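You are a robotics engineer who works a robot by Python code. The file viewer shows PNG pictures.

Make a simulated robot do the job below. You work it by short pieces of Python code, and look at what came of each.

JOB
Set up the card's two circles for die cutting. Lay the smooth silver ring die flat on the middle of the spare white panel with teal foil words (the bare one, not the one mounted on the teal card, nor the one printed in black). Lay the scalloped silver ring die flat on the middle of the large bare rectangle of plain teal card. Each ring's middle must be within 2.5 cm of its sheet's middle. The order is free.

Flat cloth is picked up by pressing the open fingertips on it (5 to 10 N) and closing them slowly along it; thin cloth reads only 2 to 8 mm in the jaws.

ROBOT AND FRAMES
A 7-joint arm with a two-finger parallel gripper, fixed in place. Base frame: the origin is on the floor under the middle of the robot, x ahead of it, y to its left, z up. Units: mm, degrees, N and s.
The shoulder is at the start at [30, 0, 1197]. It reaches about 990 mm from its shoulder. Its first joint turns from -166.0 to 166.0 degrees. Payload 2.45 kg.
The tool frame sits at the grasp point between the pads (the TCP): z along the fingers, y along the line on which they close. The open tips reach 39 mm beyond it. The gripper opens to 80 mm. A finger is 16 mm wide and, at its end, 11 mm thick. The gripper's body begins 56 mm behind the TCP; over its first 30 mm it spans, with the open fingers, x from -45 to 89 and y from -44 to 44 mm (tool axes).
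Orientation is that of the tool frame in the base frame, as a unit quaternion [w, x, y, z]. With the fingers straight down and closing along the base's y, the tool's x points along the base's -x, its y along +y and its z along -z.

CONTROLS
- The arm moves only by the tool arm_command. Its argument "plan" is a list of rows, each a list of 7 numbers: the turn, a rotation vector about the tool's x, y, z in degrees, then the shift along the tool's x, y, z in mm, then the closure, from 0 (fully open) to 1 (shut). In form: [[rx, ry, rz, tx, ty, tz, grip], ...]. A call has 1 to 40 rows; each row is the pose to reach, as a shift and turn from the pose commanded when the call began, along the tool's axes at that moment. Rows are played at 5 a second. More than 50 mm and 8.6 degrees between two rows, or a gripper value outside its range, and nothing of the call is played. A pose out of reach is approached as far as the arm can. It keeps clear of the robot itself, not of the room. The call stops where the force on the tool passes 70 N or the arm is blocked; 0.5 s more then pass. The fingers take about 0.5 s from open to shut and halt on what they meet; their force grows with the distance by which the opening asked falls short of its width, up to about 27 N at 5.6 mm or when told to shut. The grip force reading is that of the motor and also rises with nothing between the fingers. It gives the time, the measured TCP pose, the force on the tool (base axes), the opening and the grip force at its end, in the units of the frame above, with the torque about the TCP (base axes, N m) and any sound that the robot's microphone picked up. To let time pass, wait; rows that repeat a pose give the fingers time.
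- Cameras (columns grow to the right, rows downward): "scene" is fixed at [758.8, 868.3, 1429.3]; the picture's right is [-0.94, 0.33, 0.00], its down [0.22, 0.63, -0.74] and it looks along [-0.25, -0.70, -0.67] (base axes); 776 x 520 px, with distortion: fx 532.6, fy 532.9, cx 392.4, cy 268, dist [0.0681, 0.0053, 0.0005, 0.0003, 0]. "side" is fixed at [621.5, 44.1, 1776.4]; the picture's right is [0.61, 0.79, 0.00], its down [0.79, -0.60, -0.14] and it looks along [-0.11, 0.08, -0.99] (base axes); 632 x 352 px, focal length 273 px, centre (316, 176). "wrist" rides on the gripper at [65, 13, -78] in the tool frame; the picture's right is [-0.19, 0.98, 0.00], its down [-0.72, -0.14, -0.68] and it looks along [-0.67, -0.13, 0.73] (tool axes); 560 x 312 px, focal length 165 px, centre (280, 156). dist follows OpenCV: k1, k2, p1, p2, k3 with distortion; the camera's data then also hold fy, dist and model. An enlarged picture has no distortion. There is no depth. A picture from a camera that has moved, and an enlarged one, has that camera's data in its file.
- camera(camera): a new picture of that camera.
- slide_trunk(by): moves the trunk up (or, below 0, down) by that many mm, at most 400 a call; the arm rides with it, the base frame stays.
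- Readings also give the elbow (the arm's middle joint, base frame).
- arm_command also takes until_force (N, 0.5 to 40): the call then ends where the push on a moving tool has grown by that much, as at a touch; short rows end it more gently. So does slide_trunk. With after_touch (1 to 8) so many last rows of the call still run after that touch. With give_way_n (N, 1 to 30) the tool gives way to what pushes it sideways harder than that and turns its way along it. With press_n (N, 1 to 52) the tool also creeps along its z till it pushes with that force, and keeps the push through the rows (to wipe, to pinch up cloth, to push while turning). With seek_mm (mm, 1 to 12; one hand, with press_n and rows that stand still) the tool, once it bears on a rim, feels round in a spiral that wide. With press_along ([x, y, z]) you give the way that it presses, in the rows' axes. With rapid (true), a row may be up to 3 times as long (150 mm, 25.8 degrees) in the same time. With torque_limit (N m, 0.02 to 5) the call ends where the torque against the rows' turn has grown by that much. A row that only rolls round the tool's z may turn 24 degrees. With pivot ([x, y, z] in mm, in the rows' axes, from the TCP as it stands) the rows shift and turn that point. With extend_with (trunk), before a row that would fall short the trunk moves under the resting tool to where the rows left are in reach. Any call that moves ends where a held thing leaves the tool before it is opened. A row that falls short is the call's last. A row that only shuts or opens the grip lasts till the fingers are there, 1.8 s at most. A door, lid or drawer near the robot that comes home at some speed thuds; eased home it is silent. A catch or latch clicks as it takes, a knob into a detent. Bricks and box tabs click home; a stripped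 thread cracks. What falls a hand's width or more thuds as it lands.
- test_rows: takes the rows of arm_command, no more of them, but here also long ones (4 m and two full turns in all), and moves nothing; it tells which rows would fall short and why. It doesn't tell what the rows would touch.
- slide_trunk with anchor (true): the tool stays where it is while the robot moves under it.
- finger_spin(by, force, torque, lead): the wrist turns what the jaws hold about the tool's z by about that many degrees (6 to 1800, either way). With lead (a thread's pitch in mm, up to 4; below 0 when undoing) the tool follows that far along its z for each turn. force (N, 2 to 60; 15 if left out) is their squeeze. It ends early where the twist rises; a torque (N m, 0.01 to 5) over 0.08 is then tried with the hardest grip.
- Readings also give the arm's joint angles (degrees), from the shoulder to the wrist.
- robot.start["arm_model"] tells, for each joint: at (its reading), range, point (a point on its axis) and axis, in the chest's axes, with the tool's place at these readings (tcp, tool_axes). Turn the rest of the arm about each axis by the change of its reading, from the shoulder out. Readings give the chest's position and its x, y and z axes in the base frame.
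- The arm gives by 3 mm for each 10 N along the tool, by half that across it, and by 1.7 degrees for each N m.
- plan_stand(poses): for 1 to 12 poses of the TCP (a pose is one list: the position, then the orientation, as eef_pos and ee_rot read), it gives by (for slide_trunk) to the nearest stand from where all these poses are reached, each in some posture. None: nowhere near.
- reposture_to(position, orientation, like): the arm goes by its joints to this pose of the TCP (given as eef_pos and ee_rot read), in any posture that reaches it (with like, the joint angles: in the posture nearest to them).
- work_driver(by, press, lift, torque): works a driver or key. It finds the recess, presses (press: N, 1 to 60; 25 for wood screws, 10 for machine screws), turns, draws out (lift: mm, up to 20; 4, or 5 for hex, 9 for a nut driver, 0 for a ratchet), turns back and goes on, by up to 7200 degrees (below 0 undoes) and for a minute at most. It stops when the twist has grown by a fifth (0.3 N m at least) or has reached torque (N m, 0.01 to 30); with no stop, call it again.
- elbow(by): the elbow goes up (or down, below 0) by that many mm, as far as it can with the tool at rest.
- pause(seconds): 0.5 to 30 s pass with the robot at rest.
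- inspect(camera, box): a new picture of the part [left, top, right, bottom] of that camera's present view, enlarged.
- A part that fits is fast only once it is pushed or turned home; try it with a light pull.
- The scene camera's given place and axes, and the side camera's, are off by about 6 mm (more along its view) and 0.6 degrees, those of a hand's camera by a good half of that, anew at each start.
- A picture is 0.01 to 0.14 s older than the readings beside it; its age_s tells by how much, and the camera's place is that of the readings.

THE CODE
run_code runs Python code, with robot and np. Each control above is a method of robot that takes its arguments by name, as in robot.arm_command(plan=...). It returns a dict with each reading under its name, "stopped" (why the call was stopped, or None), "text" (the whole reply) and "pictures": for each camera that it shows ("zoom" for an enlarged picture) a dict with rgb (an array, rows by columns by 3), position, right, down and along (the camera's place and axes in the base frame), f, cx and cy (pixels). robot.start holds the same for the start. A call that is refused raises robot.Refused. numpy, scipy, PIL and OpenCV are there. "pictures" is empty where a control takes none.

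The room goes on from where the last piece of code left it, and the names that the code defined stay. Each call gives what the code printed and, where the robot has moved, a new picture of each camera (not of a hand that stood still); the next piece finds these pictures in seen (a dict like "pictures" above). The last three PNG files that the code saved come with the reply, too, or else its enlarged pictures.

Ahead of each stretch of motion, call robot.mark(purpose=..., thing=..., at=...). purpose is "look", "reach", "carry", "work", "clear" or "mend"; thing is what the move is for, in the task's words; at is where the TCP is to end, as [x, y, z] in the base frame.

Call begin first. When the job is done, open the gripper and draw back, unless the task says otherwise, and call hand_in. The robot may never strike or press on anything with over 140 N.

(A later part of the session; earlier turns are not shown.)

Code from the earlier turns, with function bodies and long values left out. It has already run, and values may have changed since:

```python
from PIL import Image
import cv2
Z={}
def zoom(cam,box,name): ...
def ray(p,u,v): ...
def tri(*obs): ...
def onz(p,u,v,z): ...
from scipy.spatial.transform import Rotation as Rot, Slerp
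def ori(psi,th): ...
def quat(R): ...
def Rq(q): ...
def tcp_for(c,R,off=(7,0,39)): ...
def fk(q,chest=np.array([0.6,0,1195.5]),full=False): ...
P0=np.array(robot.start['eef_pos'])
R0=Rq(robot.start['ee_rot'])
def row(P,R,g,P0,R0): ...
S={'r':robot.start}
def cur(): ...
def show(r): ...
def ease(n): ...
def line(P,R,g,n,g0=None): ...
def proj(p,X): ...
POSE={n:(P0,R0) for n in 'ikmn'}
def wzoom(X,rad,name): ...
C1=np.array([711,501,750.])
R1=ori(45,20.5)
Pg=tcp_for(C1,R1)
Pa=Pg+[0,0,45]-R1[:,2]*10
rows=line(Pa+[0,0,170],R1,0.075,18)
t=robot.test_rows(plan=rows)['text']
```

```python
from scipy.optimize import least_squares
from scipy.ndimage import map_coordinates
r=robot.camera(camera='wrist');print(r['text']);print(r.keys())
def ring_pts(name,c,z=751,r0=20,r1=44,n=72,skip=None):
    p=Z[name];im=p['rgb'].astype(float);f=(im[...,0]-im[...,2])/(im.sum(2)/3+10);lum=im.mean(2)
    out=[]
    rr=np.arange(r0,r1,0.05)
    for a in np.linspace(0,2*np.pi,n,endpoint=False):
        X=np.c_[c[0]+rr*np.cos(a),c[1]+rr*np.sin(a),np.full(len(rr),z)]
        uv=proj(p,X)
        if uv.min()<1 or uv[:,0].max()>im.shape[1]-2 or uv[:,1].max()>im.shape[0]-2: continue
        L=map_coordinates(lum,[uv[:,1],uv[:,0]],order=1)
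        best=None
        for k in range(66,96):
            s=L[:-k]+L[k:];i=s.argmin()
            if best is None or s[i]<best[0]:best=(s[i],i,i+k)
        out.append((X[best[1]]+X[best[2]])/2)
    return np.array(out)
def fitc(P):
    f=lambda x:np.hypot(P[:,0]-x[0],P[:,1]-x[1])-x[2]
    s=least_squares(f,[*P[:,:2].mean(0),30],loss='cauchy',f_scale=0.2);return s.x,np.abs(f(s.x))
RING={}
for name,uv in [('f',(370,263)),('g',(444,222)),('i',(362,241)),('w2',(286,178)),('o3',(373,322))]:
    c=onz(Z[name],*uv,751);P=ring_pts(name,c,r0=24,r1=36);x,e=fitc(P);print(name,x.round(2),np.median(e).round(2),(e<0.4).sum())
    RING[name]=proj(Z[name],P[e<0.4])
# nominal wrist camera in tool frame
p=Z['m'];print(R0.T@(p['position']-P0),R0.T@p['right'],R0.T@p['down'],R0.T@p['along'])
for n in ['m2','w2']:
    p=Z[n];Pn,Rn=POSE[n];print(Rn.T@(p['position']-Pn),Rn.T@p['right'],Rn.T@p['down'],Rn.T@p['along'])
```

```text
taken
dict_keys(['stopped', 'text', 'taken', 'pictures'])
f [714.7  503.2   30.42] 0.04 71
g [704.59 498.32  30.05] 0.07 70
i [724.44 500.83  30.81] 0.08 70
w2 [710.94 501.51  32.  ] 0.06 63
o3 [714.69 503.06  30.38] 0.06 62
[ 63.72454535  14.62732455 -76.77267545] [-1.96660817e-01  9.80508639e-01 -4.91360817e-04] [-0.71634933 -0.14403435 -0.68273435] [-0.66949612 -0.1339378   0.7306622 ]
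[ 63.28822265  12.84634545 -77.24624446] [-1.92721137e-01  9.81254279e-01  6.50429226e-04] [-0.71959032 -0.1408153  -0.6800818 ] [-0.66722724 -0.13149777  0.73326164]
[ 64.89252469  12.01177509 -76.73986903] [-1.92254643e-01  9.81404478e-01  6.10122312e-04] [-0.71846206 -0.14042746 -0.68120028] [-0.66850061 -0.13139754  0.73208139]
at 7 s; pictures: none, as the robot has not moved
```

```python
CW=np.array([65,13,-78.]);RW=np.array([[-0.1930,0.9812,0.0],[-0.7185,-0.1413,-0.6811],[-0.6683,-0.1315,0.7322]]).T
u_,_,v_=np.linalg.svd(RW);RW=u_@v_
ST={0:POSE['m'],1:POSE['m2'],2:POSE['w2']}
STPIC={0:'m',1:'m2',2:'w2'}
PIC={'m':('wrist',0),'n':('wrist',0),'i':('wrist',0),'m2':('wrist',1),'n2':('wrist',1),'w1':('wrist',1),'w2':('wrist',2),
 'o':('scene',0),'o2':('scene',1),'o3':('scene',2),'f':('scene',0),'e':('scene',0),'c':('scene',0),'h':('scene',0),'g':('side',0),'b':('side',0),'d':('side',0),'a':('side',0)}
W={0:79.8,1:73.9,2:73.9}
FING=[('m',1,-1,277,68),('m',-1,-1,320,150),('n',1,1,207,70),('m2',1,-1,297,71),('m2',-1,-1,337,153),('n2',1,1,185,80),
 ('o',-1,-1,134,228),('o',1,-1,199,214),('o',-1,1,398,466),('o2',-1,-1,121,257),('o2',1,-1,174,217),('o2',-1,1,528,421),('o3',-1,-1,162,184),('o3',1,-1,200,146),('o3',-1,1,472,326)]
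PTS={'scal':[('e',389.5,261.5),('g',191,129),('i',206,110)],
 'papercorner':[('g',545,247),('i',421,278),('w1',330,292)],
 'p1':[('c',110,182),('b',228,157)],'p2':[('c',497,92),('b',163,78)],'p3':[('c',644,298),('b',237,14)],'p4':[('c',230,404),('b',303,91)],
 't1':[('h',131,185),('b',341,343)],'t2':[('h',570,124),('b',287,254)],'t3':[('h',582,320),('b',352,209)],'t4':[('h',112,391),('b',407,297)],
 'cardA':[('e',196,19),('g',112,225),('i',64,149)],'cardB':[('o2',218,290),('i',63,284)],
 'blk1':[('n2',166,50),('a',174,103)],'blk2':[('n2',118,300),('a',248,198)]}
RINGS={'smooth':RING}
RINIT={'smooth':[711,501,30.3]}
EXTRA=[]
def solve(verbose=True):
    names=[('scene',6),('side',6),('wrist',6),('z',1),('fing',3)]+[(('st',k),6) for k in ST]+[(('pt',k),2) for k in PTS]+[(('ring',k),3) for k in RINGS]
    idx={};n=0
    for k,m in names: idx[k]=slice(n,n+m);n+=m
    x0=np.zeros(n);x0[idx['z']]=750;x0[idx['fing']]=[7.5,0.5,39]
    for k in PTS: x0[idx[('pt',k)]]=onz(Z[PTS[k][0][0]],*PTS[k][0][1:],750)[:2]
    for k in RINGS: x0[idx[('ring',k)]]=RINIT[k]
    def st(x,k):
        d=x[idx[('st',k)]];return ST[k][0]+d[:3],Rot.from_rotvec(np.radians(d[3:])).as_matrix()@ST[k][1]
    def cam(x,name):
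        c,k=PIC[name];p=dict(Z[name]);d=x[idx[c]];dR=Rot.from_rotvec(np.radians(d[3:])).as_matrix()
        if c=='wrist':
            P,R=st(x,k);p['position']=P+R@(CW+d[:3]);A=R@dR@RW
        else:
            p['position']=p['position']+d[:3];A=dR@np.c_[p['right'],p['down'],p['along']]
        p['right'],p['down'],p['along']=A.T;return p
    def res(x,pr=False):
        o=[];z=x[idx['z']][0];fg=x[idx['fing']]
        C={n:cam(x,n) for n in PIC}
        o+=list(x[idx['scene']]/[6,6,6,.5,.5,.5])+list(x[idx['side']]/[6,6,9,.5,.5,.5])+list(x[idx['wrist']]/[3.5,3.5,3.5,.3,.3,.3])
        o+=list((fg-[7.5,0.5,38.8])/[.7,.5,.4])
        for k in ST:
            o+=list(x[idx[('st',k)]]/[.6,.6,.6,.1,.1,.1])
            P,R=st(x,k);p=Z[STPIC[k]]
            o+=list((P+R@CW-p['position'])/0.8)+list(np.degrees(Rot.from_matrix(R@RW@np.c_[p['right'],p['down'],p['along']].T).as_rotvec())/0.1)
        for n,sx,sy,u,v in FING:
            k=PIC[n][1];P,R=st(x,k);e=proj(C[n],P+R@[sx*fg[0],sy*(W[k]/2+fg[1]),fg[2]])-[u,v];o+=list(e/2.5)
            if pr:print(n,sx,sy,e.round(1))
        for k in PTS:
            for n,u,v in PTS[k]:
                e=proj(C[n],[*x[idx[('pt',k)]],z+0.5])-[u,v];o+=list(e/1.2)
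                if pr and abs(e).max()>1.5:print(k,n,e.round(1))
        for k in RINGS:
            c=x[idx[('ring',k)]]
            for n,uv in RINGS[k].items():
                p=C[n];d=p['along']+np.outer((uv[:,0]-p['cx'])/p['f'],p['right'])+np.outer((uv[:,1]-p['cy'])/p['f'],p['down'])
                X=p['position']+d*((z+1.2-p['position'][2])/d[:,2:3]);e=np.hypot(X[:,0]-c[0],X[:,1]-c[1])-c[2];o+=list(e/0.6)
                if pr:print(k,n,e.mean().round(2),e.std().round(2))
        for f in EXTRA:o+=list(f(x,idx,st))
        return np.array(o)
    s=least_squares(res,x0,loss='soft_l1');x=s.x
    if verbose:res(x,True)
    sd=np.sqrt(np.diag(np.linalg.inv(s.jac.T@s.jac)))
    for k in idx:
        if verbose or k[0]!='pt':print(k,x[idx[k]].round(2),sd[idx[k]].round(2))
    return dict(x=x,idx=idx,st=lambda k:st(x,k),cam=lambda n:cam(x,n),get=lambda k:x[idx[k]])
B=solve()
```

```text
m 1 -1 [0.7 1.1]
m -1 -1 [-2.   6.2]
n 1 1 [0.5 2. ]
m2 1 -1 [ 1.  -5.6]
m2 -1 -1 [-0.1 -0. ]
n2 1 1 [-1.4 -3.6]
o -1 -1 [ 1.9 -0. ]
o 1 -1 [-1.6  0.2]
o -1 1 [ 1.  -0.6]
o2 -1 -1 [ 0.5 -0.4]
o2 1 -1 [-0.9  0.5]
o2 -1 1 [-1.   1.1]
o3 -1 -1 [ 1.4 -0.4]
o3 1 -1 [ 0.7 -1.2]
o3 -1 1 [-0.2  1.5]
scal i [-1.8 -0.7]
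t2 b [-1.5 -1.7]
blk2 n2 [-1. -2.]
blk2 a [ 84.  -61.7]
smooth f 0.0 0.07
smooth g 0.04 0.11
smooth i -0.02 0.13
smooth w2 0.0 0.1
smooth o3 -0.03 0.07
scene [-2.87 -9.49 -3.55 -0.08  0.33 -0.13] [1.5  1.31 1.6  0.1  0.11 0.11]
side [-1.87 -0.62  3.35  0.17 -0.23 -0.18] [4.84 3.65 3.4  0.21 0.27 0.12]
wrist [-1.32 -1.32  2.28 -0.12 -0.06 -0.19] [0.37 0.36 0.59 0.12 0.11 0.13]
z [758.36] [0.77]
fing [ 7.34  0.98 38.79] [0.17 0.16 0.4 ]
('st', 0) [ 0.37  0.49 -0.56  0.02 -0.08 -0.08] [0.66 0.72 0.56 0.07 0.08 0.11]
('st', 1) [ 0.07  0.15 -0.01 -0.07  0.04 -0.01] [0.48 0.46 0.43 0.08 0.07 0.07]
('st', 2) [ 0.89  0.06 -0.29  0.   -0.03  0.03] [0.51 0.42 0.52 0.07 0.07 0.07]
('pt', 'scal') [564.22 411.54] [0.57 0.63]
('pt', 'papercorner') [758.71 539.46] [0.75 0.64]
('pt', 'p1') [ 621.97 -127.36] [1.35 2.09]
('pt', 'p2') [ 482.34 -137.02] [1.37 2.14]
('pt', 'p3') [472.55  -4.8 ] [1.16 1.67]
('pt', 'p4') [612.39   5.16] [1.12 1.58]
('pt', 't1') [ 900.99 -153.22] [1.75 2.28]
('pt', 't2') [ 766.29 -141.36] [1.51 2.19]
('pt', 't3') [775.21 -36.81] [1.34 1.76]
('pt', 't4') [909.8  -48.32] [1.6 1.9]
('pt', 'cardA') [581.9 333.5] [0.63 0.68]
('pt', 'cardB') [720.64 310.01] [0.76 0.74]
('pt', 'blk1') [792.91 714.36] [1.07 1.18]
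('pt', 'blk2') [939.33 838.8 ] [3.08 3.34]
('ring', 'smooth') [707.9  498.97  29.93] [0.56 0.47 0.07]
at 7 s; pictures: none, as the robot has not moved
```

```python
del PTS['blk2']
a=robot.start['pictures']['wrist']['rgb'].astype(float);b=robot.camera(camera='wrist')['pictures']['wrist']['rgb'].astype(float)
for col in [150,240,270,300,330,430]:
    o=[]
    for im in (a,b):
        g=(im[200:245,col-3:col+4,1]-im[200:245,col-3:col+4,0]).mean(1)
        i=np.where(g<4)[0].max();o.append(round(200+i+(4-g[i])/(g[i+1]-g[i]),2))
    print(col,o)
zoom('wrist',[150,80,440,240],'k3')
zoom('wrist',[195,105,260,160],'m3')
zoom('wrist',[315,85,380,140],'n3')
```

```text
Traceback (most recent call last):
  File "code14", line 7, in <module>
    i=np.where(g<4)[0].max();o.append(round(200+i+(4-g[i])/(g[i+1]-g[i]),2))
                                                            ~^^^^^
IndexError: index 45 is out of bounds for axis 0 with size 45
at 7 s; pictures: none, as the robot has not moved
```

```python
zoom('wrist',[150,80,440,240],'k3')
zoom('wrist',[195,105,260,160],'m3')
zoom('wrist',[315,85,380,140],'n3')
```

```text
k3 (312, 560, 3) {'position': array([633.6, 441.1, 894.9]), 'right': array([-0.562 ,  0.8244,  0.0681]), 'down': array([0.4103, 0.2062, 0.8883]), 'along': array([ 0.7183,  0.5272, -0.4541]), 'f': 318.3, 'cx': 251.0, 'cy': 148.3, 'age_s': 0.115}
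m3 (312, 560, 3) {'position': array([633.6, 441.1, 894.9]), 'right': array([-0.562 ,  0.8244,  0.0681]), 'down': array([0.4103, 0.2062, 0.8883]), 'along': array([ 0.7183,  0.5272, -0.4541]), 'f': 934.9, 'cx': 577.8, 'cy': 289.3, 'age_s': 0.115}
n3 (312, 560, 3) {'position': array([633.6, 441.1, 894.9]), 'right': array([-0.562 ,  0.8244,  0.0681]), 'down': array([0.4103, 0.2062, 0.8883]), 'along': array([ 0.7183,  0.5272, -0.4541]), 'f': 934.9, 'cx': -102.9, 'cy': 402.8, 'age_s': 0.115}
at 7 s; pictures: k3.png, m3.png, n3.png
```

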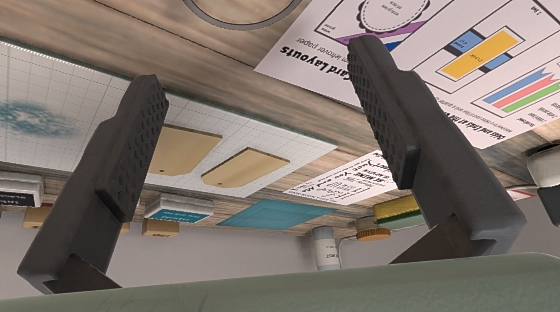

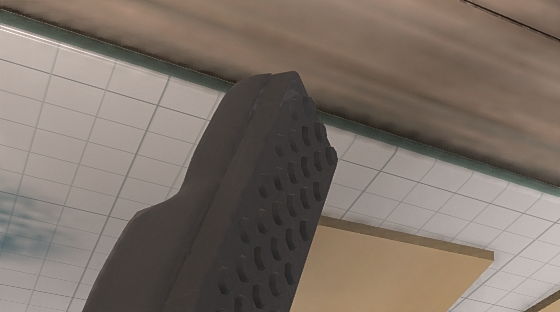

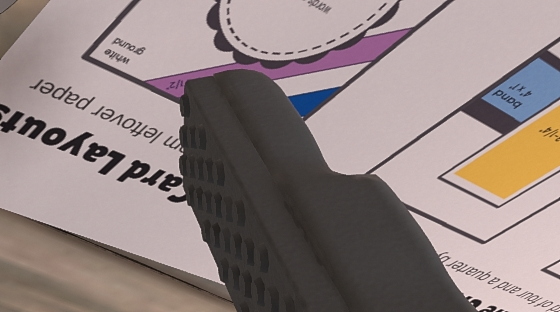

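```python
def solve(verbose=True):
    names=[('scene',6),('side',6),('wrist',6),('z',1),('fing',3)]+[(('st',k),9) for k in ST]+[(('pt',k),2) for k in PTS]+[(('ring',k),3) for k in RINGS]
    idx={};n=0
    for k,m in names: idx[k]=slice(n,n+m);n+=m
    x0=np.zeros(n);x0[idx['z']]=757;x0[idx['fing']]=[7.5,0.5,39]
    for k in PTS: x0[idx[('pt',k)]]=onz(Z[PTS[k][0][0]],*PTS[k][0][1:],755)[:2]
    for k in RINGS: x0[idx[('ring',k)]]=RINIT[k]
    def st(x,k):
        d=x[idx[('st',k)]];return ST[k][0]+d[:3],Rot.from_rotvec(np.radians(d[3:6])).as_matrix()@ST[k][1]
    def cam(x,name):
        c,k=PIC[name];p=dict(Z[name]);d=x[idx[c]]
        if c=='wrist':
            dR=Rot.from_rotvec(np.radians(d[3:]+x[idx[('st',k)]][6:])).as_matrix()
            P,R=st(x,k);p['position']=P+R@(CW+d[:3]);A=R@dR@RW
        else:
            dR=Rot.from_rotvec(np.radians(d[3:])).as_matrix()
            p['position']=p['position']+d[:3];A=dR@np.c_[p['right'],p['down'],p['along']]
        p['right'],p['down'],p['along']=A.T;return p
    def res(x,pr=False):
        o=[];z=x[idx['z']][0];fg=x[idx['fing']]
        C={n:cam(x,n) for n in PIC}
        o+=list(x[idx['scene']]/[6,6,6,.5,.5,.5])+list(x[idx['side']]/[6,6,9,.5,.5,.5])+list(x[idx['wrist']]/[3.5,3.5,3.5,.3,.3,.3])
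        o+=list((fg-[7.5,0.5,38.8])/[.7,.5,.4])
        for k in ST:
            o+=list(x[idx[('st',k)]]/[.6,.6,.6,.1,.1,.1,.2,.2,.2])
            P,R=st(x,k);p=Z[STPIC[k]]
            o+=list((P+R@CW-p['position'])/0.8)+list(np.degrees(Rot.from_matrix(R@RW@np.c_[p['right'],p['down'],p['along']].T).as_rotvec())/0.1)
        for n,sx,sy,u,v in FING:
            k=PIC[n][1];P,R=st(x,k);e=proj(C[n],P+R@[sx*fg[0],sy*(W[k]/2+fg[1]),fg[2]])-[u,v];o+=list(e/2)
            if pr and abs(e).max()>2:print(n,sx,sy,e.round(1))
        for k in PTS:
            for n,u,v in PTS[k]:
                e=proj(C[n],[*x[idx[('pt',k)]],z+0.5])-[u,v];o+=list(e/1.2)
                if pr and abs(e).max()>1.5:print(k,n,e.round(1))
        for k in RINGS:
            c=x[idx[('ring',k)]]
            for n,uv in RINGS[k].items():
                p=C[n];d=p['along']+np.outer((uv[:,0]-p['cx'])/p['f'],p['right'])+np.outer((uv[:,1]-p['cy'])/p['f'],p['down'])
                X=p['position']+d*((z+1.2-p['position'][2])/d[:,2:3]);e=np.hypot(X[:,0]-c[0],X[:,1]-c[1])-c[2];o+=list(e/0.6)
                if pr:print(k,n,e.mean().round(2),e.std().round(2))
        for f in EXTRA:o+=list(f(x,idx,st))
        return np.array(o)
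    s=least_squares(res,x0,loss='soft_l1');x=s.x
    if verbose:res(x,True)
    sd=np.sqrt(np.diag(np.linalg.inv(s.jac.T@s.jac)))
    for k in idx:
        if verbose or k[0]!='pt':print(k,x[idx[k]].round(2),sd[idx[k]].round(2))
    return dict(x=x,idx=idx,st=lambda k:st(x,k),cam=lambda n:cam(x,n),get=lambda k:x[idx[k]])
PIC.update({'m3':('wrist',2),'n3':('wrist',2),'k3':('wrist',2)})
FING+=[('m3',1,-1,296,71),('m3',-1,-1,337,153),('n3',1,1,185,80)]
PTS['papercorner'].append(('k3',253,70))
B=solve()
P,R=B['st'](2);print(P,R.round(4),P+R@[7.5,0,39])
```

```text
m -1 -1 [-3.2  3.8]
m2 1 -1 [ 1.6 -3.1]
o 1 -1 [-2.6  0.3]
m3 1 -1 [ 2.2 -2.8]
t2 b [-1.4 -1.8]
smooth f 0.01 0.07
smooth g 0.01 0.11
smooth i 0.0 0.13
smooth w2 -0.01 0.1
smooth o3 -0.02 0.07
scene [ -2.53 -10.16  -3.77  -0.04   0.34  -0.18] [1.42 1.29 1.55 0.1  0.1  0.1 ]
side [ 0.29  2.16  3.03  0.05 -0.08 -0.25] [4.53 3.67 3.32 0.21 0.25 0.12]
wrist [-1.41 -1.39  2.53 -0.11 -0.03 -0.19] [0.37 0.35 0.55 0.15 0.16 0.16]
z [758.19] [0.74]
fing [ 7.2   0.95 38.79] [0.14 0.14 0.4 ]
('st', 0) [ 0.28  0.46 -1.08  0.01 -0.   -0.11 -0.01 -0.15 -0.04] [0.61 0.69 0.59 0.07 0.08 0.11 0.13 0.14 0.15]
('st', 1) [ 0.07  0.2   0.18 -0.03  0.01 -0.   -0.01  0.05 -0.01] [0.48 0.47 0.46 0.07 0.07 0.07 0.13 0.13 0.16]
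('st', 2) [ 0.94  0.02 -0.23  0.   -0.03  0.03 -0.03  0.06 -0.02] [0.51 0.42 0.51 0.07 0.07 0.07 0.13 0.14 0.16]
('pt', 'scal') [564.17 411.64] [0.56 0.63]
('pt', 'papercorner') [758.66 539.42] [0.76 0.63]
('pt', 'p1') [ 621.42 -126.68] [1.31 2.05]
('pt', 'p2') [ 481.88 -136.25] [1.32 2.09]
('pt', 'p3') [472.2   -4.17] [1.11 1.63]
('pt', 'p4') [611.96   5.66] [1.08 1.55]
('pt', 't1') [ 900.17 -152.74] [1.7  2.25]
('pt', 't2') [ 765.6  -140.77] [1.46 2.16]
('pt', 't3') [774.61 -36.4 ] [1.3  1.73]
('pt', 't4') [909.08 -48.  ] [1.55 1.88]
('pt', 'cardA') [581.77 333.63] [0.62 0.65]
('pt', 'cardB') [720.42 310.03] [0.75 0.74]
('pt', 'blk1') [792.75 714.19] [1.11 1.18]
('ring', 'smooth') [707.85 498.85  29.9 ] [0.55 0.47 0.07]
[705.14349678 494.21835796 845.27490524] [[-0.6663 -0.7038  0.2464]
 [-0.6594  0.7104  0.246 ]
 [-0.3482  0.0015 -0.9374]] [709.75644119 498.86905429 806.1042304 ]
at 7 s; pictures: none, as the robot has not moved
```

```python
ZT=758.2
C1=np.array([707.85,498.85,ZT]);Pg=tcp_for(C1,R1,(7.3,0,39))
Pc,Rc=B['st'](2)
Pn=Pg+[0,0,3.5]
rows=[row(Pc+(Pn-Pc)*s,R1,0.075,Pc,Rc) for s in np.arange(1,10)/9]
rows+=[row(Pg+[0,0,h],R1,0.075,Pc,Rc) for h in np.arange(2.5,-4.6,-0.7)]
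t=robot.test_rows(plan=rows)['text'];print(t);assert 'every row' in t
robot.mark(purpose='reach',thing='smooth silver ring die',at=[float(v) for v in Pg])
show(robot.arm_command(plan=rows,until_force=3));print(Pg)
wzoom(C1,55,'w3');POSE['o4']=cur();zoom('scene',[285,420,385,500],'o4')
```

```text
every row is in reach
{'stopped': "stopped in row 16: the force on the tool changed by as much as was asked; the commanded pose now lies on the row's line, as far along as the tool got", 'time_s': 10.9, 'eef_pos': [704.5, 493.5, 797.6], 'ee_rot': [0.165, -0.38, 0.908, 0.068], 'ft_force': [0.3, 0.7, 1.0], 'torque': [0.01, -0.02, -0.01], 'grip_width': 73.9, 'gripper_force': 0.1, 'joint angles': [-29.0, 76.4, 21.9, 36.8, -21.7, 48.7, -3.1], 'chest position': [0.2, 0.1, 1028.2]}
[703.02726242 494.02726242 797.28672926]
w3 (312, 560, 3) {'position': array([631.9, 442.2, 847.9]), 'right': array([-0.5714,  0.818 ,  0.0657]), 'down': array([0.4032, 0.2101, 0.8906]), 'along': array([ 0.7147,  0.5355, -0.4499]), 'f': 418.1, 'cx': 296.5, 'cy': 342.4, 'age_s': 0.119}
o4 (519, 776, 3) {'position': array([ 758.8,  868.3, 1429.3]), 'right': array([-0.9426,  0.3341,  0.    ]), 'down': array([ 0.2236,  0.6309, -0.743 ]), 'along': array([-0.2482, -0.7003, -0.6693]), 'f': 3537.1, 'cx': 766.2, 'cy': -1000.4, 'age_s': 0.105}
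at 11 s; pictures: scene, wrist, side, w3.png, o4.png
```

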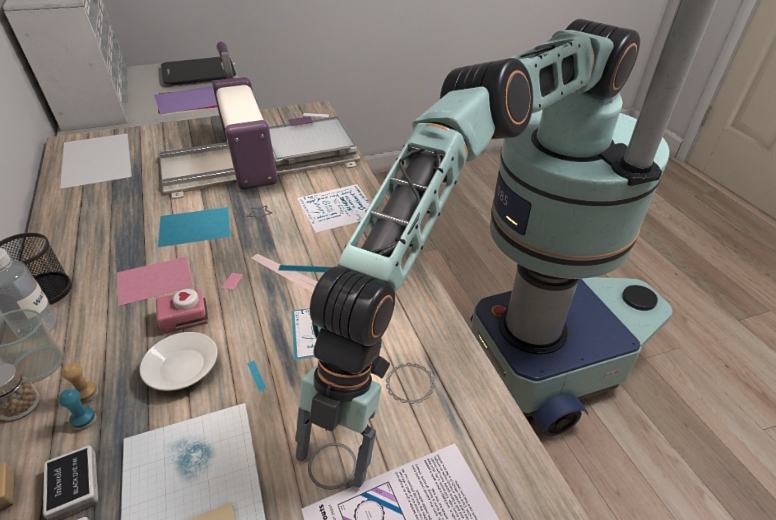

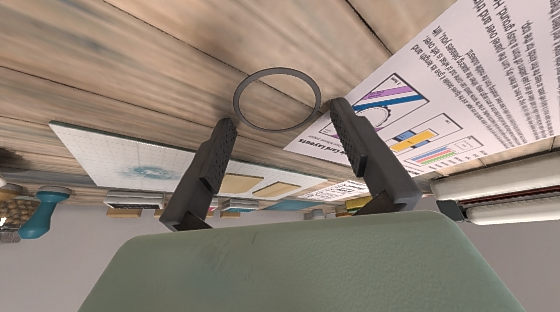

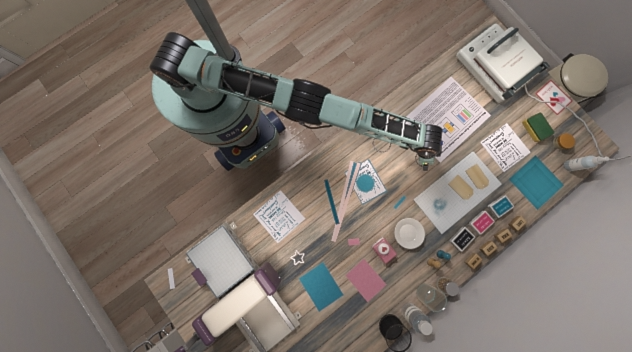

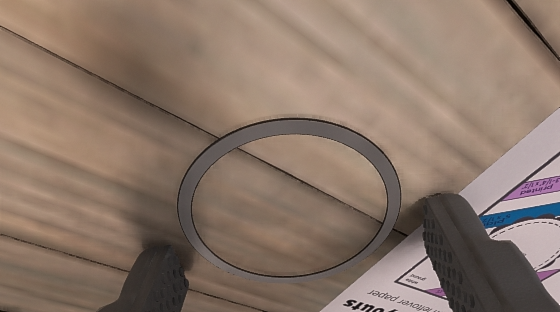

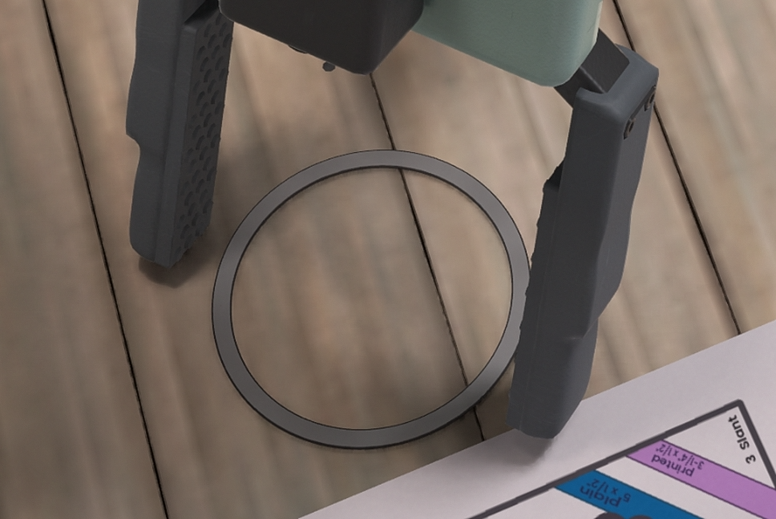

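```python
ST[3]=POSE['w3'];STPIC[3]='w3';W[3]=73.9
PIC.update({'w3':('wrist',3),'o4':('scene',3),'m4':('wrist',3),'n4':('wrist',3)})
zoom('wrist',[195,105,260,160],'m4');zoom('wrist',[315,85,380,140],'n4')
def add_ring(key,name,uv,z=759,r0=24,r1=36):
    c=onz(Z[name],*uv,z);P=ring_pts(name,c,z=z,r0=r0,r1=r1);x,e=fitc(P)
    P=ring_pts(name,x[:2],z=z,r0=x[2]-4,r1=x[2]+4);x,e=fitc(P);print(name,x.round(2),np.median(e).round(2),(e<0.4).sum())
    RINGS[key][name]=proj(Z[name],P[e<0.4])
add_ring('smooth','w3',(290,220));add_ring('smooth','o4',(371,295))
FING+=[('m4',1,-1,296,71),('m4',-1,-1,337,153),('n4',1,1,185,80),('o4',-1,-1,169,267),('o4',-1,1,507,424)]
B=solve(False)
P,R=B['st'](3);c=np.r_[B['get'](('ring','smooth'))[:2],B['get']('z')]
print('ring in tool',R.T@(c-P),R.round(4))
for s in(-1,1):print(P+R@[7.5,s*37,39])
```

```text
m4 (312, 560, 3) {'position': array([631.9, 442.2, 847.9]), 'right': array([-0.5714,  0.818 ,  0.0657]), 'down': array([0.4032, 0.2101, 0.8906]), 'along': array([ 0.7147,  0.5355, -0.4499]), 'f': 934.9, 'cx': 577.8, 'cy': 289.3, 'age_s': 0.119}
n4 (312, 560, 3) {'position': array([631.9, 442.2, 847.9]), 'right': array([-0.5714,  0.818 ,  0.0657]), 'down': array([0.4032, 0.2101, 0.8906]), 'along': array([ 0.7147,  0.5355, -0.4499]), 'f': 934.9, 'cx': -102.9, 'cy': 402.8, 'age_s': 0.119}
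w3 [707.42 499.73  30.58] 0.04 67
o4 [715.23 507.4   30.04] 0.05 72
scene [-2.55 -9.82 -3.33 -0.05  0.3  -0.18] [1.42 1.24 1.43 0.1  0.1  0.1 ]
side [ 0.24  1.88  4.    0.03 -0.09 -0.25] [4.54 3.62 3.22 0.21 0.25 0.11]
wrist [-1.33 -1.26  2.46 -0.09 -0.01 -0.16] [0.3  0.33 0.51 0.14 0.15 0.15]
z [757.8] [0.6]
fing [ 7.17  1.04 38.81] [0.12 0.12 0.4 ]
('st', 0) [ 0.22  0.43 -1.22  0.02  0.01 -0.1   0.01 -0.17 -0.05] [0.59 0.66 0.57 0.07 0.08 0.11 0.12 0.13 0.15]
('st', 1) [ 0.27  0.15  0.14 -0.04  0.01 -0.    0.01  0.03 -0.  ] [0.47 0.45 0.45 0.07 0.07 0.07 0.12 0.12 0.15]
('st', 2) [ 1.24 -0.09 -0.48 -0.   -0.04  0.02 -0.    0.05 -0.02] [0.45 0.39 0.43 0.07 0.07 0.07 0.12 0.12 0.16]
('st', 3) [-0.94  1.5   0.3   0.02 -0.03 -0.02 -0.06  0.04  0.  ] [0.47 0.46 0.42 0.07 0.07 0.07 0.13 0.12 0.16]
('ring', 'smooth') [708.2  498.71  29.94] [0.47 0.44 0.06]
ring in tool [ 8.58541225 -0.61421844 39.60597965] [[-0.6571 -0.7117  0.2484]
 [-0.6668  0.7025  0.2489]
 [-0.3516 -0.0021 -0.9361]]
[734.6577995  473.71925313 758.82721629]
[681.98993665 525.70071556 758.67298695]
at 11 s; pictures: m4.png, n4.png
```

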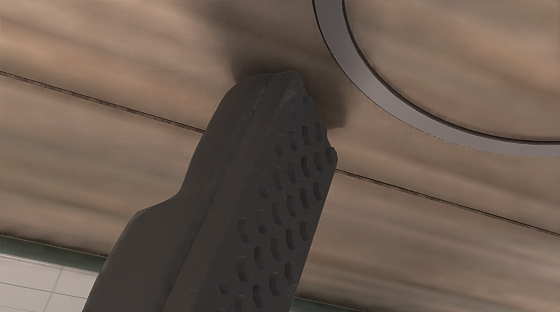

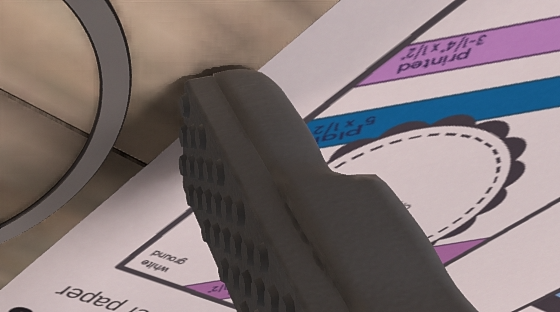

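```python
Pc,Rc=cur();dn=[float(v) for v in Rc.T@[0,0,-1]]
robot.mark(purpose='reach',thing='smooth silver ring die',at=[float(v) for v in Pc])
show(robot.arm_command(plan=[[0,0,0,0,0,0,g] for g in [0.075,0.12,0.16,0.2,0.245,0.245]],press_n=4,press_along=dn))
wzoom(C1,55,'w4');zoom('wrist',[205,95,270,150],'m5');zoom('wrist',[300,80,365,135],'n5')
```

```text
{'stopped': None, 'time_s': 12.4, 'eef_pos': [703.8, 495.0, 794.3], 'ee_rot': [0.166, -0.379, 0.908, 0.069], 'ft_force': [-0.6, -0.3, 4.3], 'torque': [0.02, 0.03, 0.01], 'grip_width': 63.5, 'gripper_force': 9.4, 'joint angles': [-29.0, 76.8, 21.9, 36.7, -21.7, 48.4, -3.2], 'chest position': [-0.2, -0.1, 1028.3]}
w4 (312, 560, 3) {'position': array([633. , 440.8, 843.8]), 'right': array([-0.5696,  0.8191,  0.0678]), 'down': array([0.403 , 0.2064, 0.8916]), 'along': array([ 0.7163,  0.5352, -0.4477]), 'f': 421.5, 'cx': 289.0, 'cy': 335.0, 'age_s': 0.096}
m5 (312, 560, 3) {'position': array([633. , 440.8, 843.8]), 'right': array([-0.5696,  0.8191,  0.0678]), 'down': array([0.403 , 0.2064, 0.8916]), 'along': array([ 0.7163,  0.5352, -0.4477]), 'f': 934.9, 'cx': 521.1, 'cy': 346.0, 'age_s': 0.096}
n5 (312, 560, 3) {'position': array([633. , 440.8, 843.8]), 'right': array([-0.5696,  0.8191,  0.0678]), 'down': array([0.403 , 0.2064, 0.8916]), 'along': array([ 0.7163,  0.5352, -0.4477]), 'f': 934.9, 'cx': -17.8, 'cy': 431.1, 'age_s': 0.096}
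at 12 s; pictures: scene, wrist, side, w4.png, m5.png, n5.png
```

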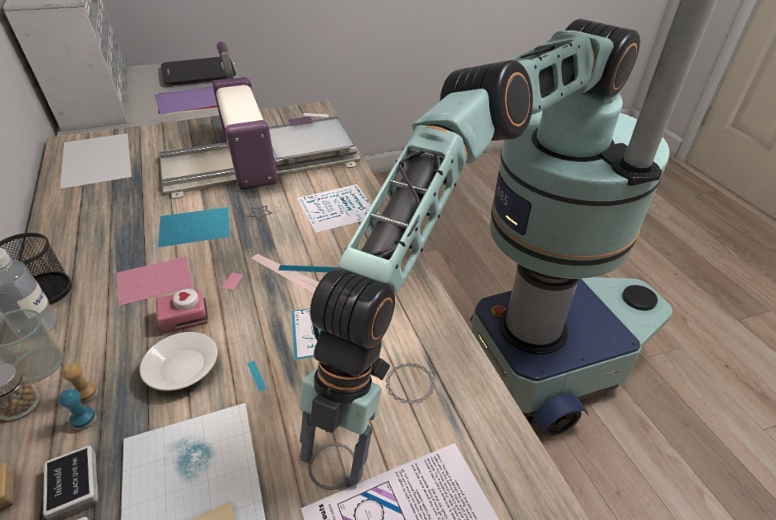

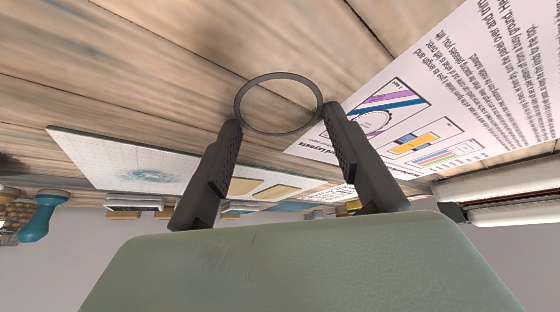

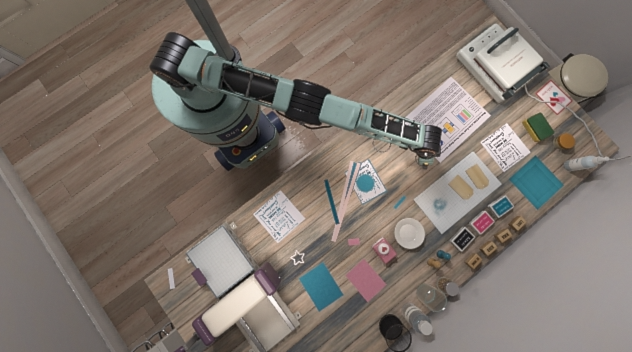

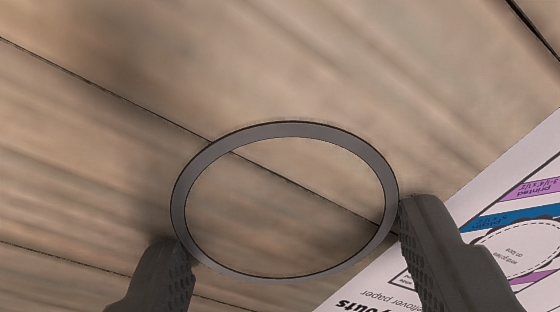

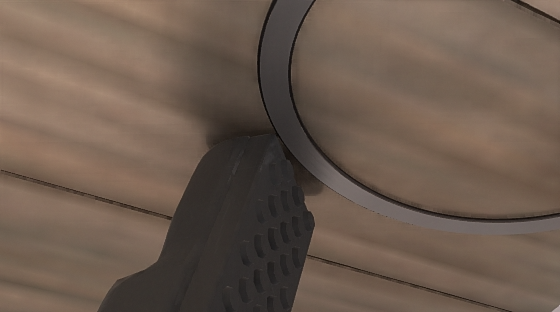

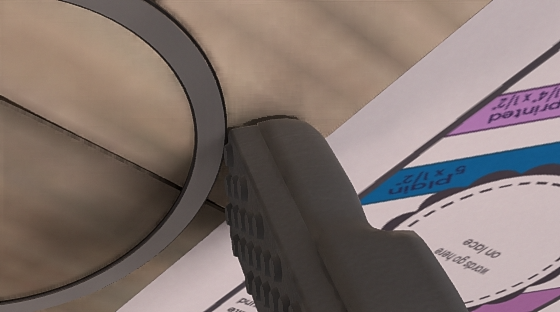

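```python
PANEL=np.r_[np.mean([B['get'](('pt','p%d'%i)) for i in range(1,5)],0),758.3]
TEAL=np.r_[np.mean([B['get'](('pt','t%d'%i)) for i in range(1,5)],0),758.3]
print(PANEL,TEAL)
R1b=ori(5,20.5);Pp=tcp_for(PANEL,R1b,(8,0,39))
Pc,Rc=cur()
robot.mark(purpose='carry',thing='smooth silver ring die',at=[float(v) for v in Pp])
Pl=Pc+[0,0,28]
show(robot.arm_command(plan=line(Pl,Rc,0.245,6)))
wzoom(C1+[0,0,25],55,'w5');zoom('scene',[275,405,385,495],'o5')
```

```text
[547.04464028 -66.11640044 758.3       ] [837.89646609 -95.47275939 758.3       ]
{'stopped': None, 'time_s': 13.9, 'eef_pos': [703.4, 493.9, 820.9], 'ee_rot': [0.165, -0.379, 0.908, 0.068], 'ft_force': [-0.4, -0.6, -0.6], 'torque': [0.03, 0.03, 0.02], 'grip_width': 63.5, 'gripper_force': 9.8, 'joint angles': [-28.8, 74.3, 21.9, 37.7, -21.3, 49.9, -3.0], 'chest position': [0.1, 0.1, 1028.2]}
w5 (312, 560, 3) {'position': array([632.6, 441.2, 870.3]), 'right': array([-0.5706,  0.8184,  0.0681]), 'down': array([0.4032, 0.207 , 0.8914]), 'along': array([ 0.7154,  0.536 , -0.4481]), 'f': 425.0, 'cx': 291.6, 'cy': 340.4, 'age_s': 0.118}
o5 (519, 776, 3) {'position': array([ 758.8,  868.3, 1429.3]), 'right': array([-0.9426,  0.3341,  0.    ]), 'down': array([ 0.2236,  0.6309, -0.743 ]), 'along': array([-0.2482, -0.7003, -0.6693]), 'f': 3136.4, 'cx': 752.6, 'cy': -799.8, 'age_s': 0.104}
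at 14 s; pictures: scene, wrist, side, w5.png, o5.png
```

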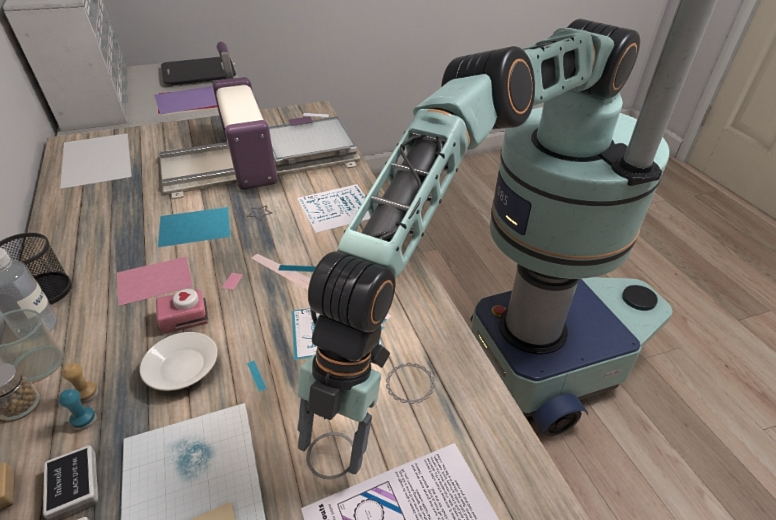

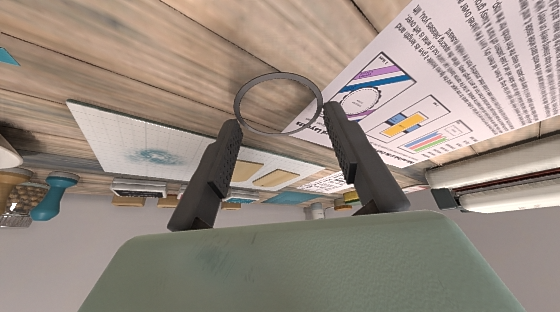

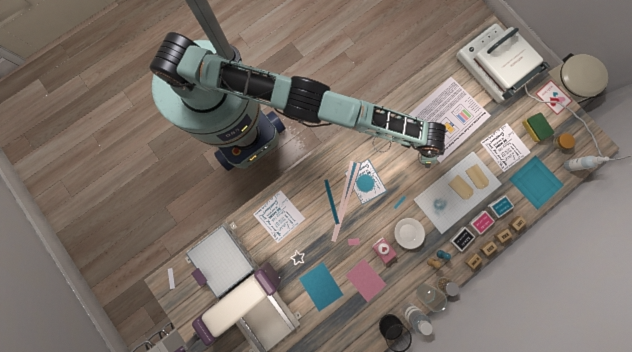

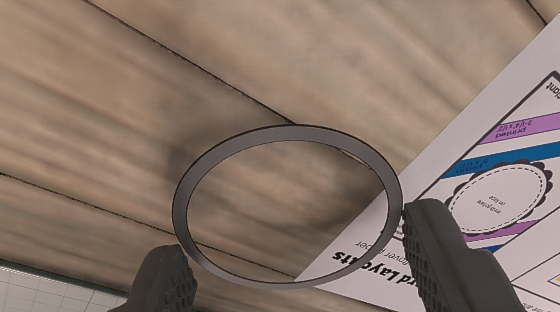

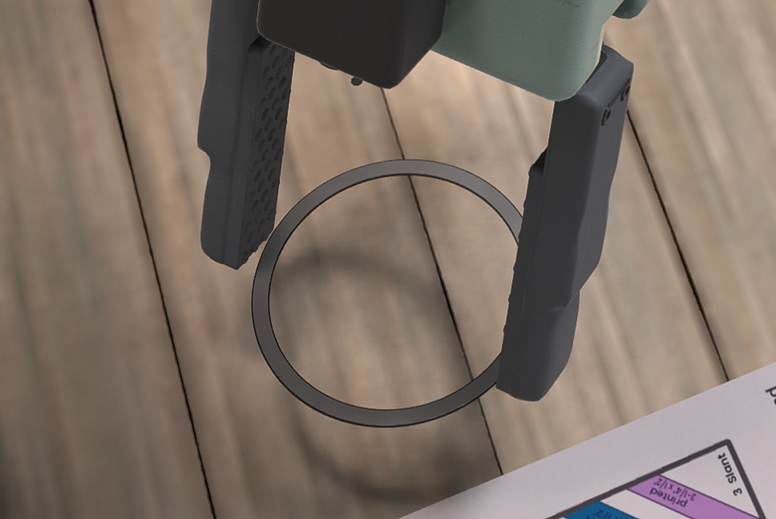

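```python
def arc(P,R,g,n,h,base=None):
    Pc,Rc=base or cur();sl=Slerp([0,1],Rot.from_matrix([Rc,R]))
    return [row(Pc+(np.array(P)-Pc)*s+[0,0,h*np.sin(np.pi*(i+1)/n)],sl(min(s,1)).as_matrix(),g,Pc,Rc) for i,s in enumerate(ease(n))]
rows=arc(Pp+[0,0,16],R1b,0.245,22,25)
t=robot.test_rows(plan=rows)['text'];print(t);assert 'every row' in t
show(robot.arm_command(plan=rows));print(Pp)
wzoom(PANEL,105,'w6');zoom('scene',[280,160,400,245],'o6')
```

```text
every row is in reach
{'stopped': 'stopped in row 9: the held thing left the tool; the commanded pose is now the measured one', 'time_s': 16.5, 'eef_pos': [641.6, 303.1, 839.6], 'ee_rot': [0.173, -0.269, 0.946, 0.047], 'ft_force': [-0.3, -0.8, -0.3], 'torque': [-0.03, -0.02, 0.01], 'grip_width': 58.8, 'gripper_force': 0.1, 'joint angles': [-16.2, 48.0, 14.1, 89.3, -20.1, 24.1, 9.4], 'chest position': [-0.2, -0.0, 1028.2]}
[540.90338851 -66.65369035 797.63187443]
w6 (312, 560, 3) {'position': array([560.3, 268.9, 888. ]), 'right': array([-0.3583,  0.9316,  0.0614]), 'down': array([0.4402, 0.1105, 0.8911]), 'along': array([ 0.8234,  0.3463, -0.4497]), 'f': 164.8, 'cx': 280.0, 'cy': 156.0, 'age_s': 0.122}
o6 (519, 776, 3) {'position': array([ 758.8,  868.3, 1429.3]), 'right': array([-0.9426,  0.3341,  0.    ]), 'down': array([ 0.2236,  0.6309, -0.743 ]), 'along': array([-0.2482, -0.7003, -0.6693]), 'f': 3263.7, 'cx': 707.8, 'cy': 659.9, 'age_s': 0.108}
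at 16 s; pictures: scene, wrist, side, w6.png, o6.png
```

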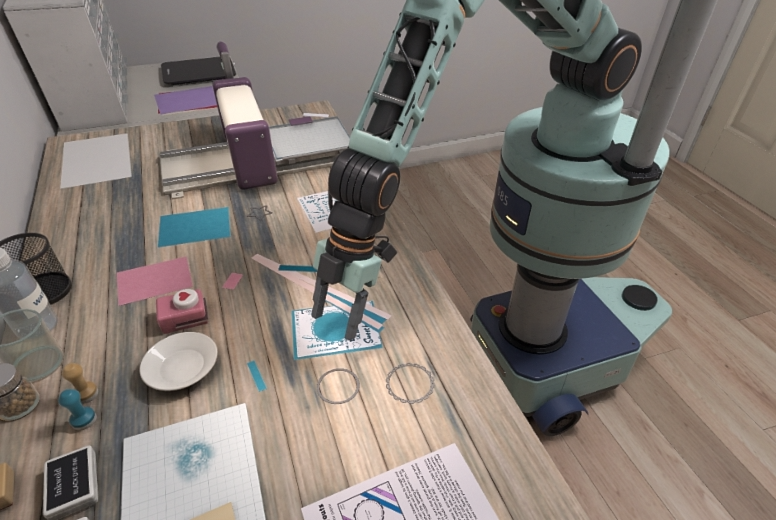

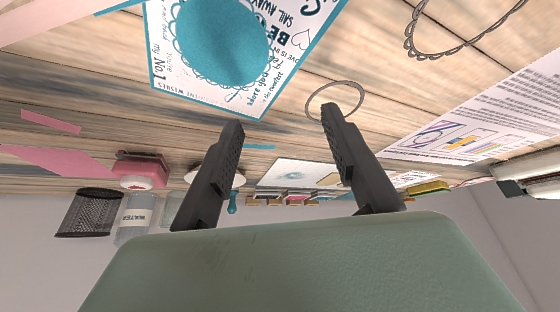

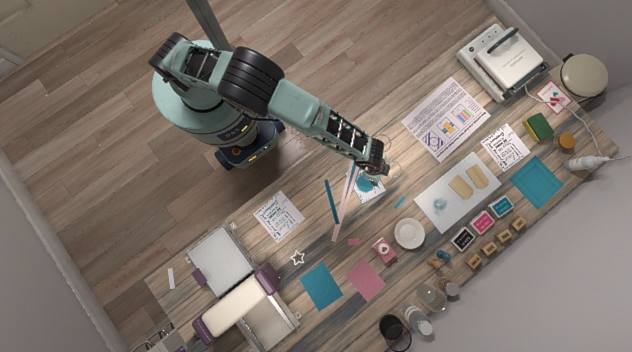

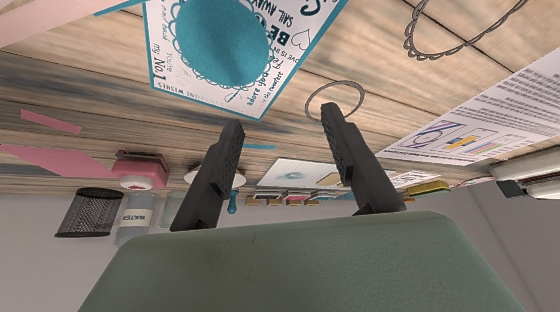

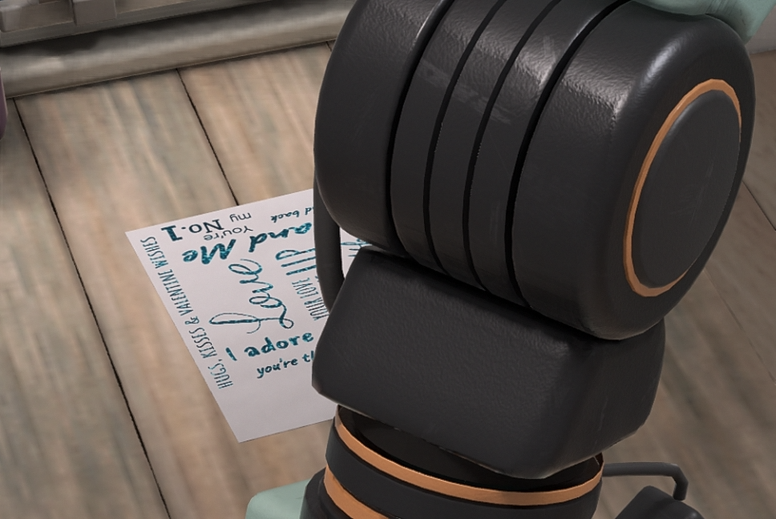

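```python
def renorm(name,box,f=2400):
    p=Z[name];u=np.arange(box[0],box[2],1/f);v=np.arange(box[1],box[3],1/f)
    U,V=np.meshgrid(u*p['f']+p['cx'],v*p['f']+p['cy'])
    return cv2.remap(p['rgb'],U.astype('f4'),V.astype('f4'),cv2.INTER_CUBIC)
a=renorm('w4',(-0.4,-0.55,0.42,-0.08),1400);b=renorm('w5',(-0.4,-0.55,0.42,-0.08),1400)
Image.fromarray(np.clip(np.vstack([a,b])*1.6,0,255).astype('u1')).save('cmp.png')
POSE['o7']=cur();PIC['o7']=('scene',0)
zoom('scene',[305,350,445,420],'o7')
wzoom([675,390,758],50,'w7')
def corr(name,c='scene'):
    p=dict(Z[name]);d=B['get'](c);dR=Rot.from_rotvec(np.radians(d[3:])).as_matrix()
    A=np.c_[p['right'],p['down'],p['along']]
    if c=='wrist':
        Rt=A@RW.T;p['position']=p['position']+Rt@d[:3];A=Rt@dR@RW
    else:
        p['position']=p['position']+d[:3];A=dR@A
    p['right'],p['down'],p['along']=A.T;Z[name+'c']=p;return p
for n in ['w3','w4','w5']:
    p=corr(n,'wrist');z=p['position'][2]-87
    c=onz(p,288,222,z);P=ring_pts(n+'c',c,z=z,r0=24,r1=36);x,e=fitc(P);print(n,(x[:2]-p['position'][:2]).round(2),x[2].round(2),'depth',87*29.94/x[2],np.median(e))
```

```text
o7 (519, 776, 3) {'position': array([ 758.8,  868.3, 1429.3]), 'right': array([-0.9426,  0.3341,  0.    ]), 'down': array([ 0.2236,  0.6309, -0.743 ]), 'along': array([-0.2482, -0.7003, -0.6693]), 'f': 2959.5, 'cx': 484.2, 'cy': -386.9, 'age_s': 0.108}
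w7 (312, 560, 3) {'position': array([560.3, 268.9, 888. ]), 'right': array([-0.3583,  0.9316,  0.0614]), 'down': array([0.4402, 0.1105, 0.8911]), 'along': array([ 0.8234,  0.3463, -0.4497]), 'f': 843.0, 'cx': -6.4, 'cy': 419.4, 'age_s': 0.122}
w3 [73.74 56.63] 29.96 depth 86.95023967111695 0.053222504044361685
w4 [77.41 60.14] 31.51 depth 82.66590387171998 0.09120113881633785
w5 [77.18 60.12] 31.4 depth 82.9650066344745 0.06816352430160677
at 16 s; pictures: cmp.png, o7.png, w7.png
```

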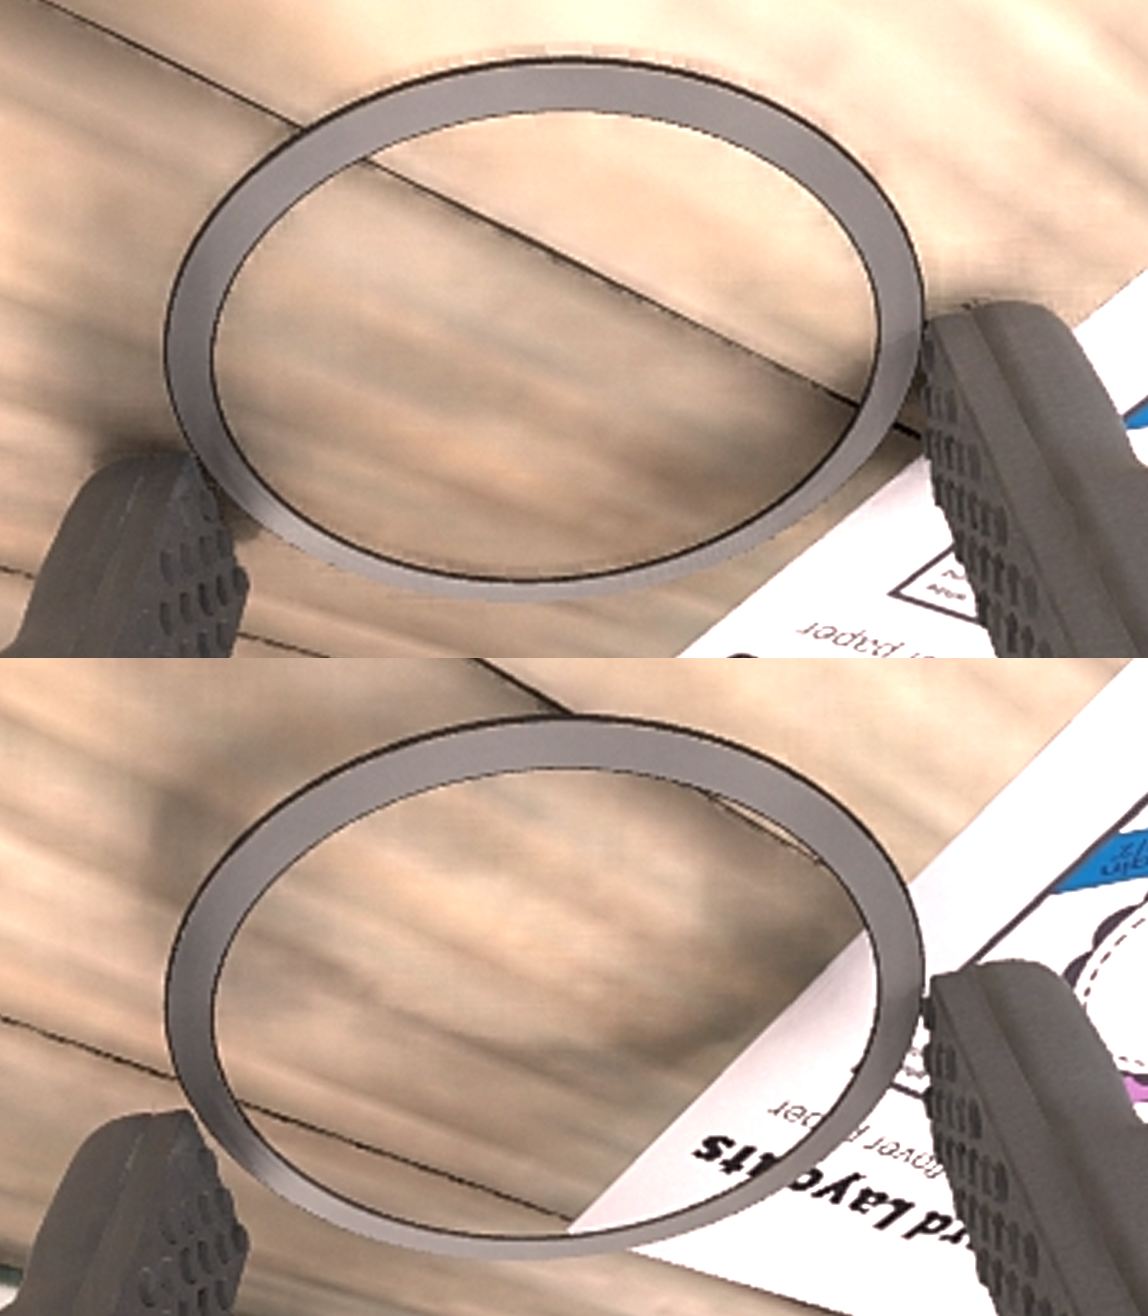

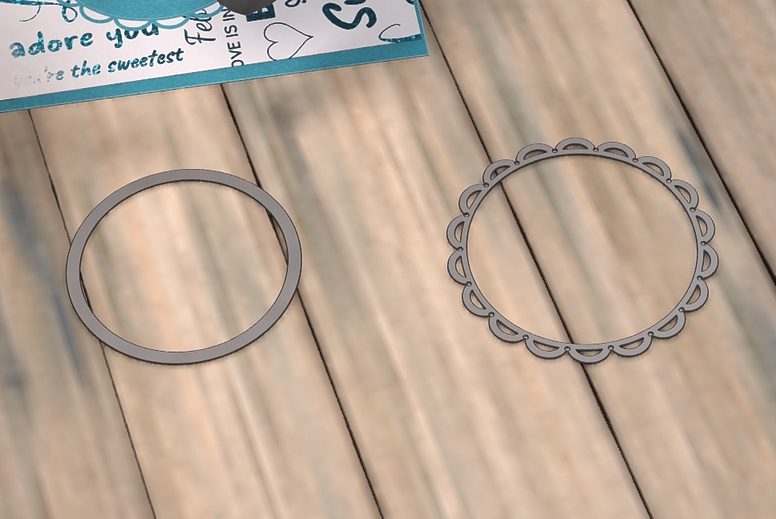

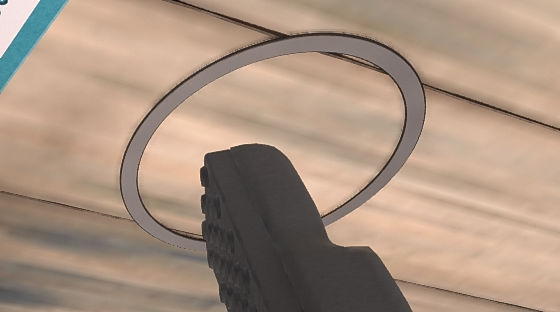

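```python
zoom('wrist',[150,80,440,240],'k7');POSE['k7']=cur()
ims=[np.hstack([renorm(n,(-0.62,0.05,-0.25,0.35),1300),renorm(n,(0.3,-0.05,0.67,0.25),1300)[:390]][:2]) if False else None for n in []]
rows_=[]
for n in ['k','k3','k7']:
    a=renorm(n,(-0.62,0.05,-0.25,0.35),1000)[:299];b=renorm(n,(0.3,-0.05,0.67,0.25),1000)[:299];rows_.append(np.hstack([a[:,:370],b[:,:370]]))
Image.fromarray(np.clip(np.vstack(rows_)*2.2,0,255).astype('u1')).save('cmp.png')
zoom('wrist',[205,95,270,150],'m7');zoom('wrist',[300,80,365,135],'n7')
corr('o7');c=onz(Z['o7c'],184,265,759);x,e=fitc(ring_pts('o7c',c,z=759,r0=24,r1=36));print(x,np.median(e),e.max())
```

```text
k7 (312, 560, 3) {'position': array([560.3, 268.9, 888. ]), 'right': array([-0.3583,  0.9316,  0.0614]), 'down': array([0.4402, 0.1105, 0.8911]), 'along': array([ 0.8234,  0.3463, -0.4497]), 'f': 318.3, 'cx': 251.0, 'cy': 148.3, 'age_s': 0.122}
m7 (312, 560, 3) {'position': array([560.3, 268.9, 888. ]), 'right': array([-0.3583,  0.9316,  0.0614]), 'down': array([0.4402, 0.1105, 0.8911]), 'along': array([ 0.8234,  0.3463, -0.4497]), 'f': 934.9, 'cx': 521.1, 'cy': 346.0, 'age_s': 0.122}
n7 (312, 560, 3) {'position': array([560.3, 268.9, 888. ]), 'right': array([-0.3583,  0.9316,  0.0614]), 'down': array([0.4402, 0.1105, 0.8911]), 'along': array([ 0.8234,  0.3463, -0.4497]), 'f': 934.9, 'cx': -17.8, 'cy': 431.1, 'age_s': 0.122}
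[668.31679576 380.52242726  29.90256592] 0.04431229288479699 4.081761395165827
at 16 s; pictures: cmp.png, m7.png, n7.png
```

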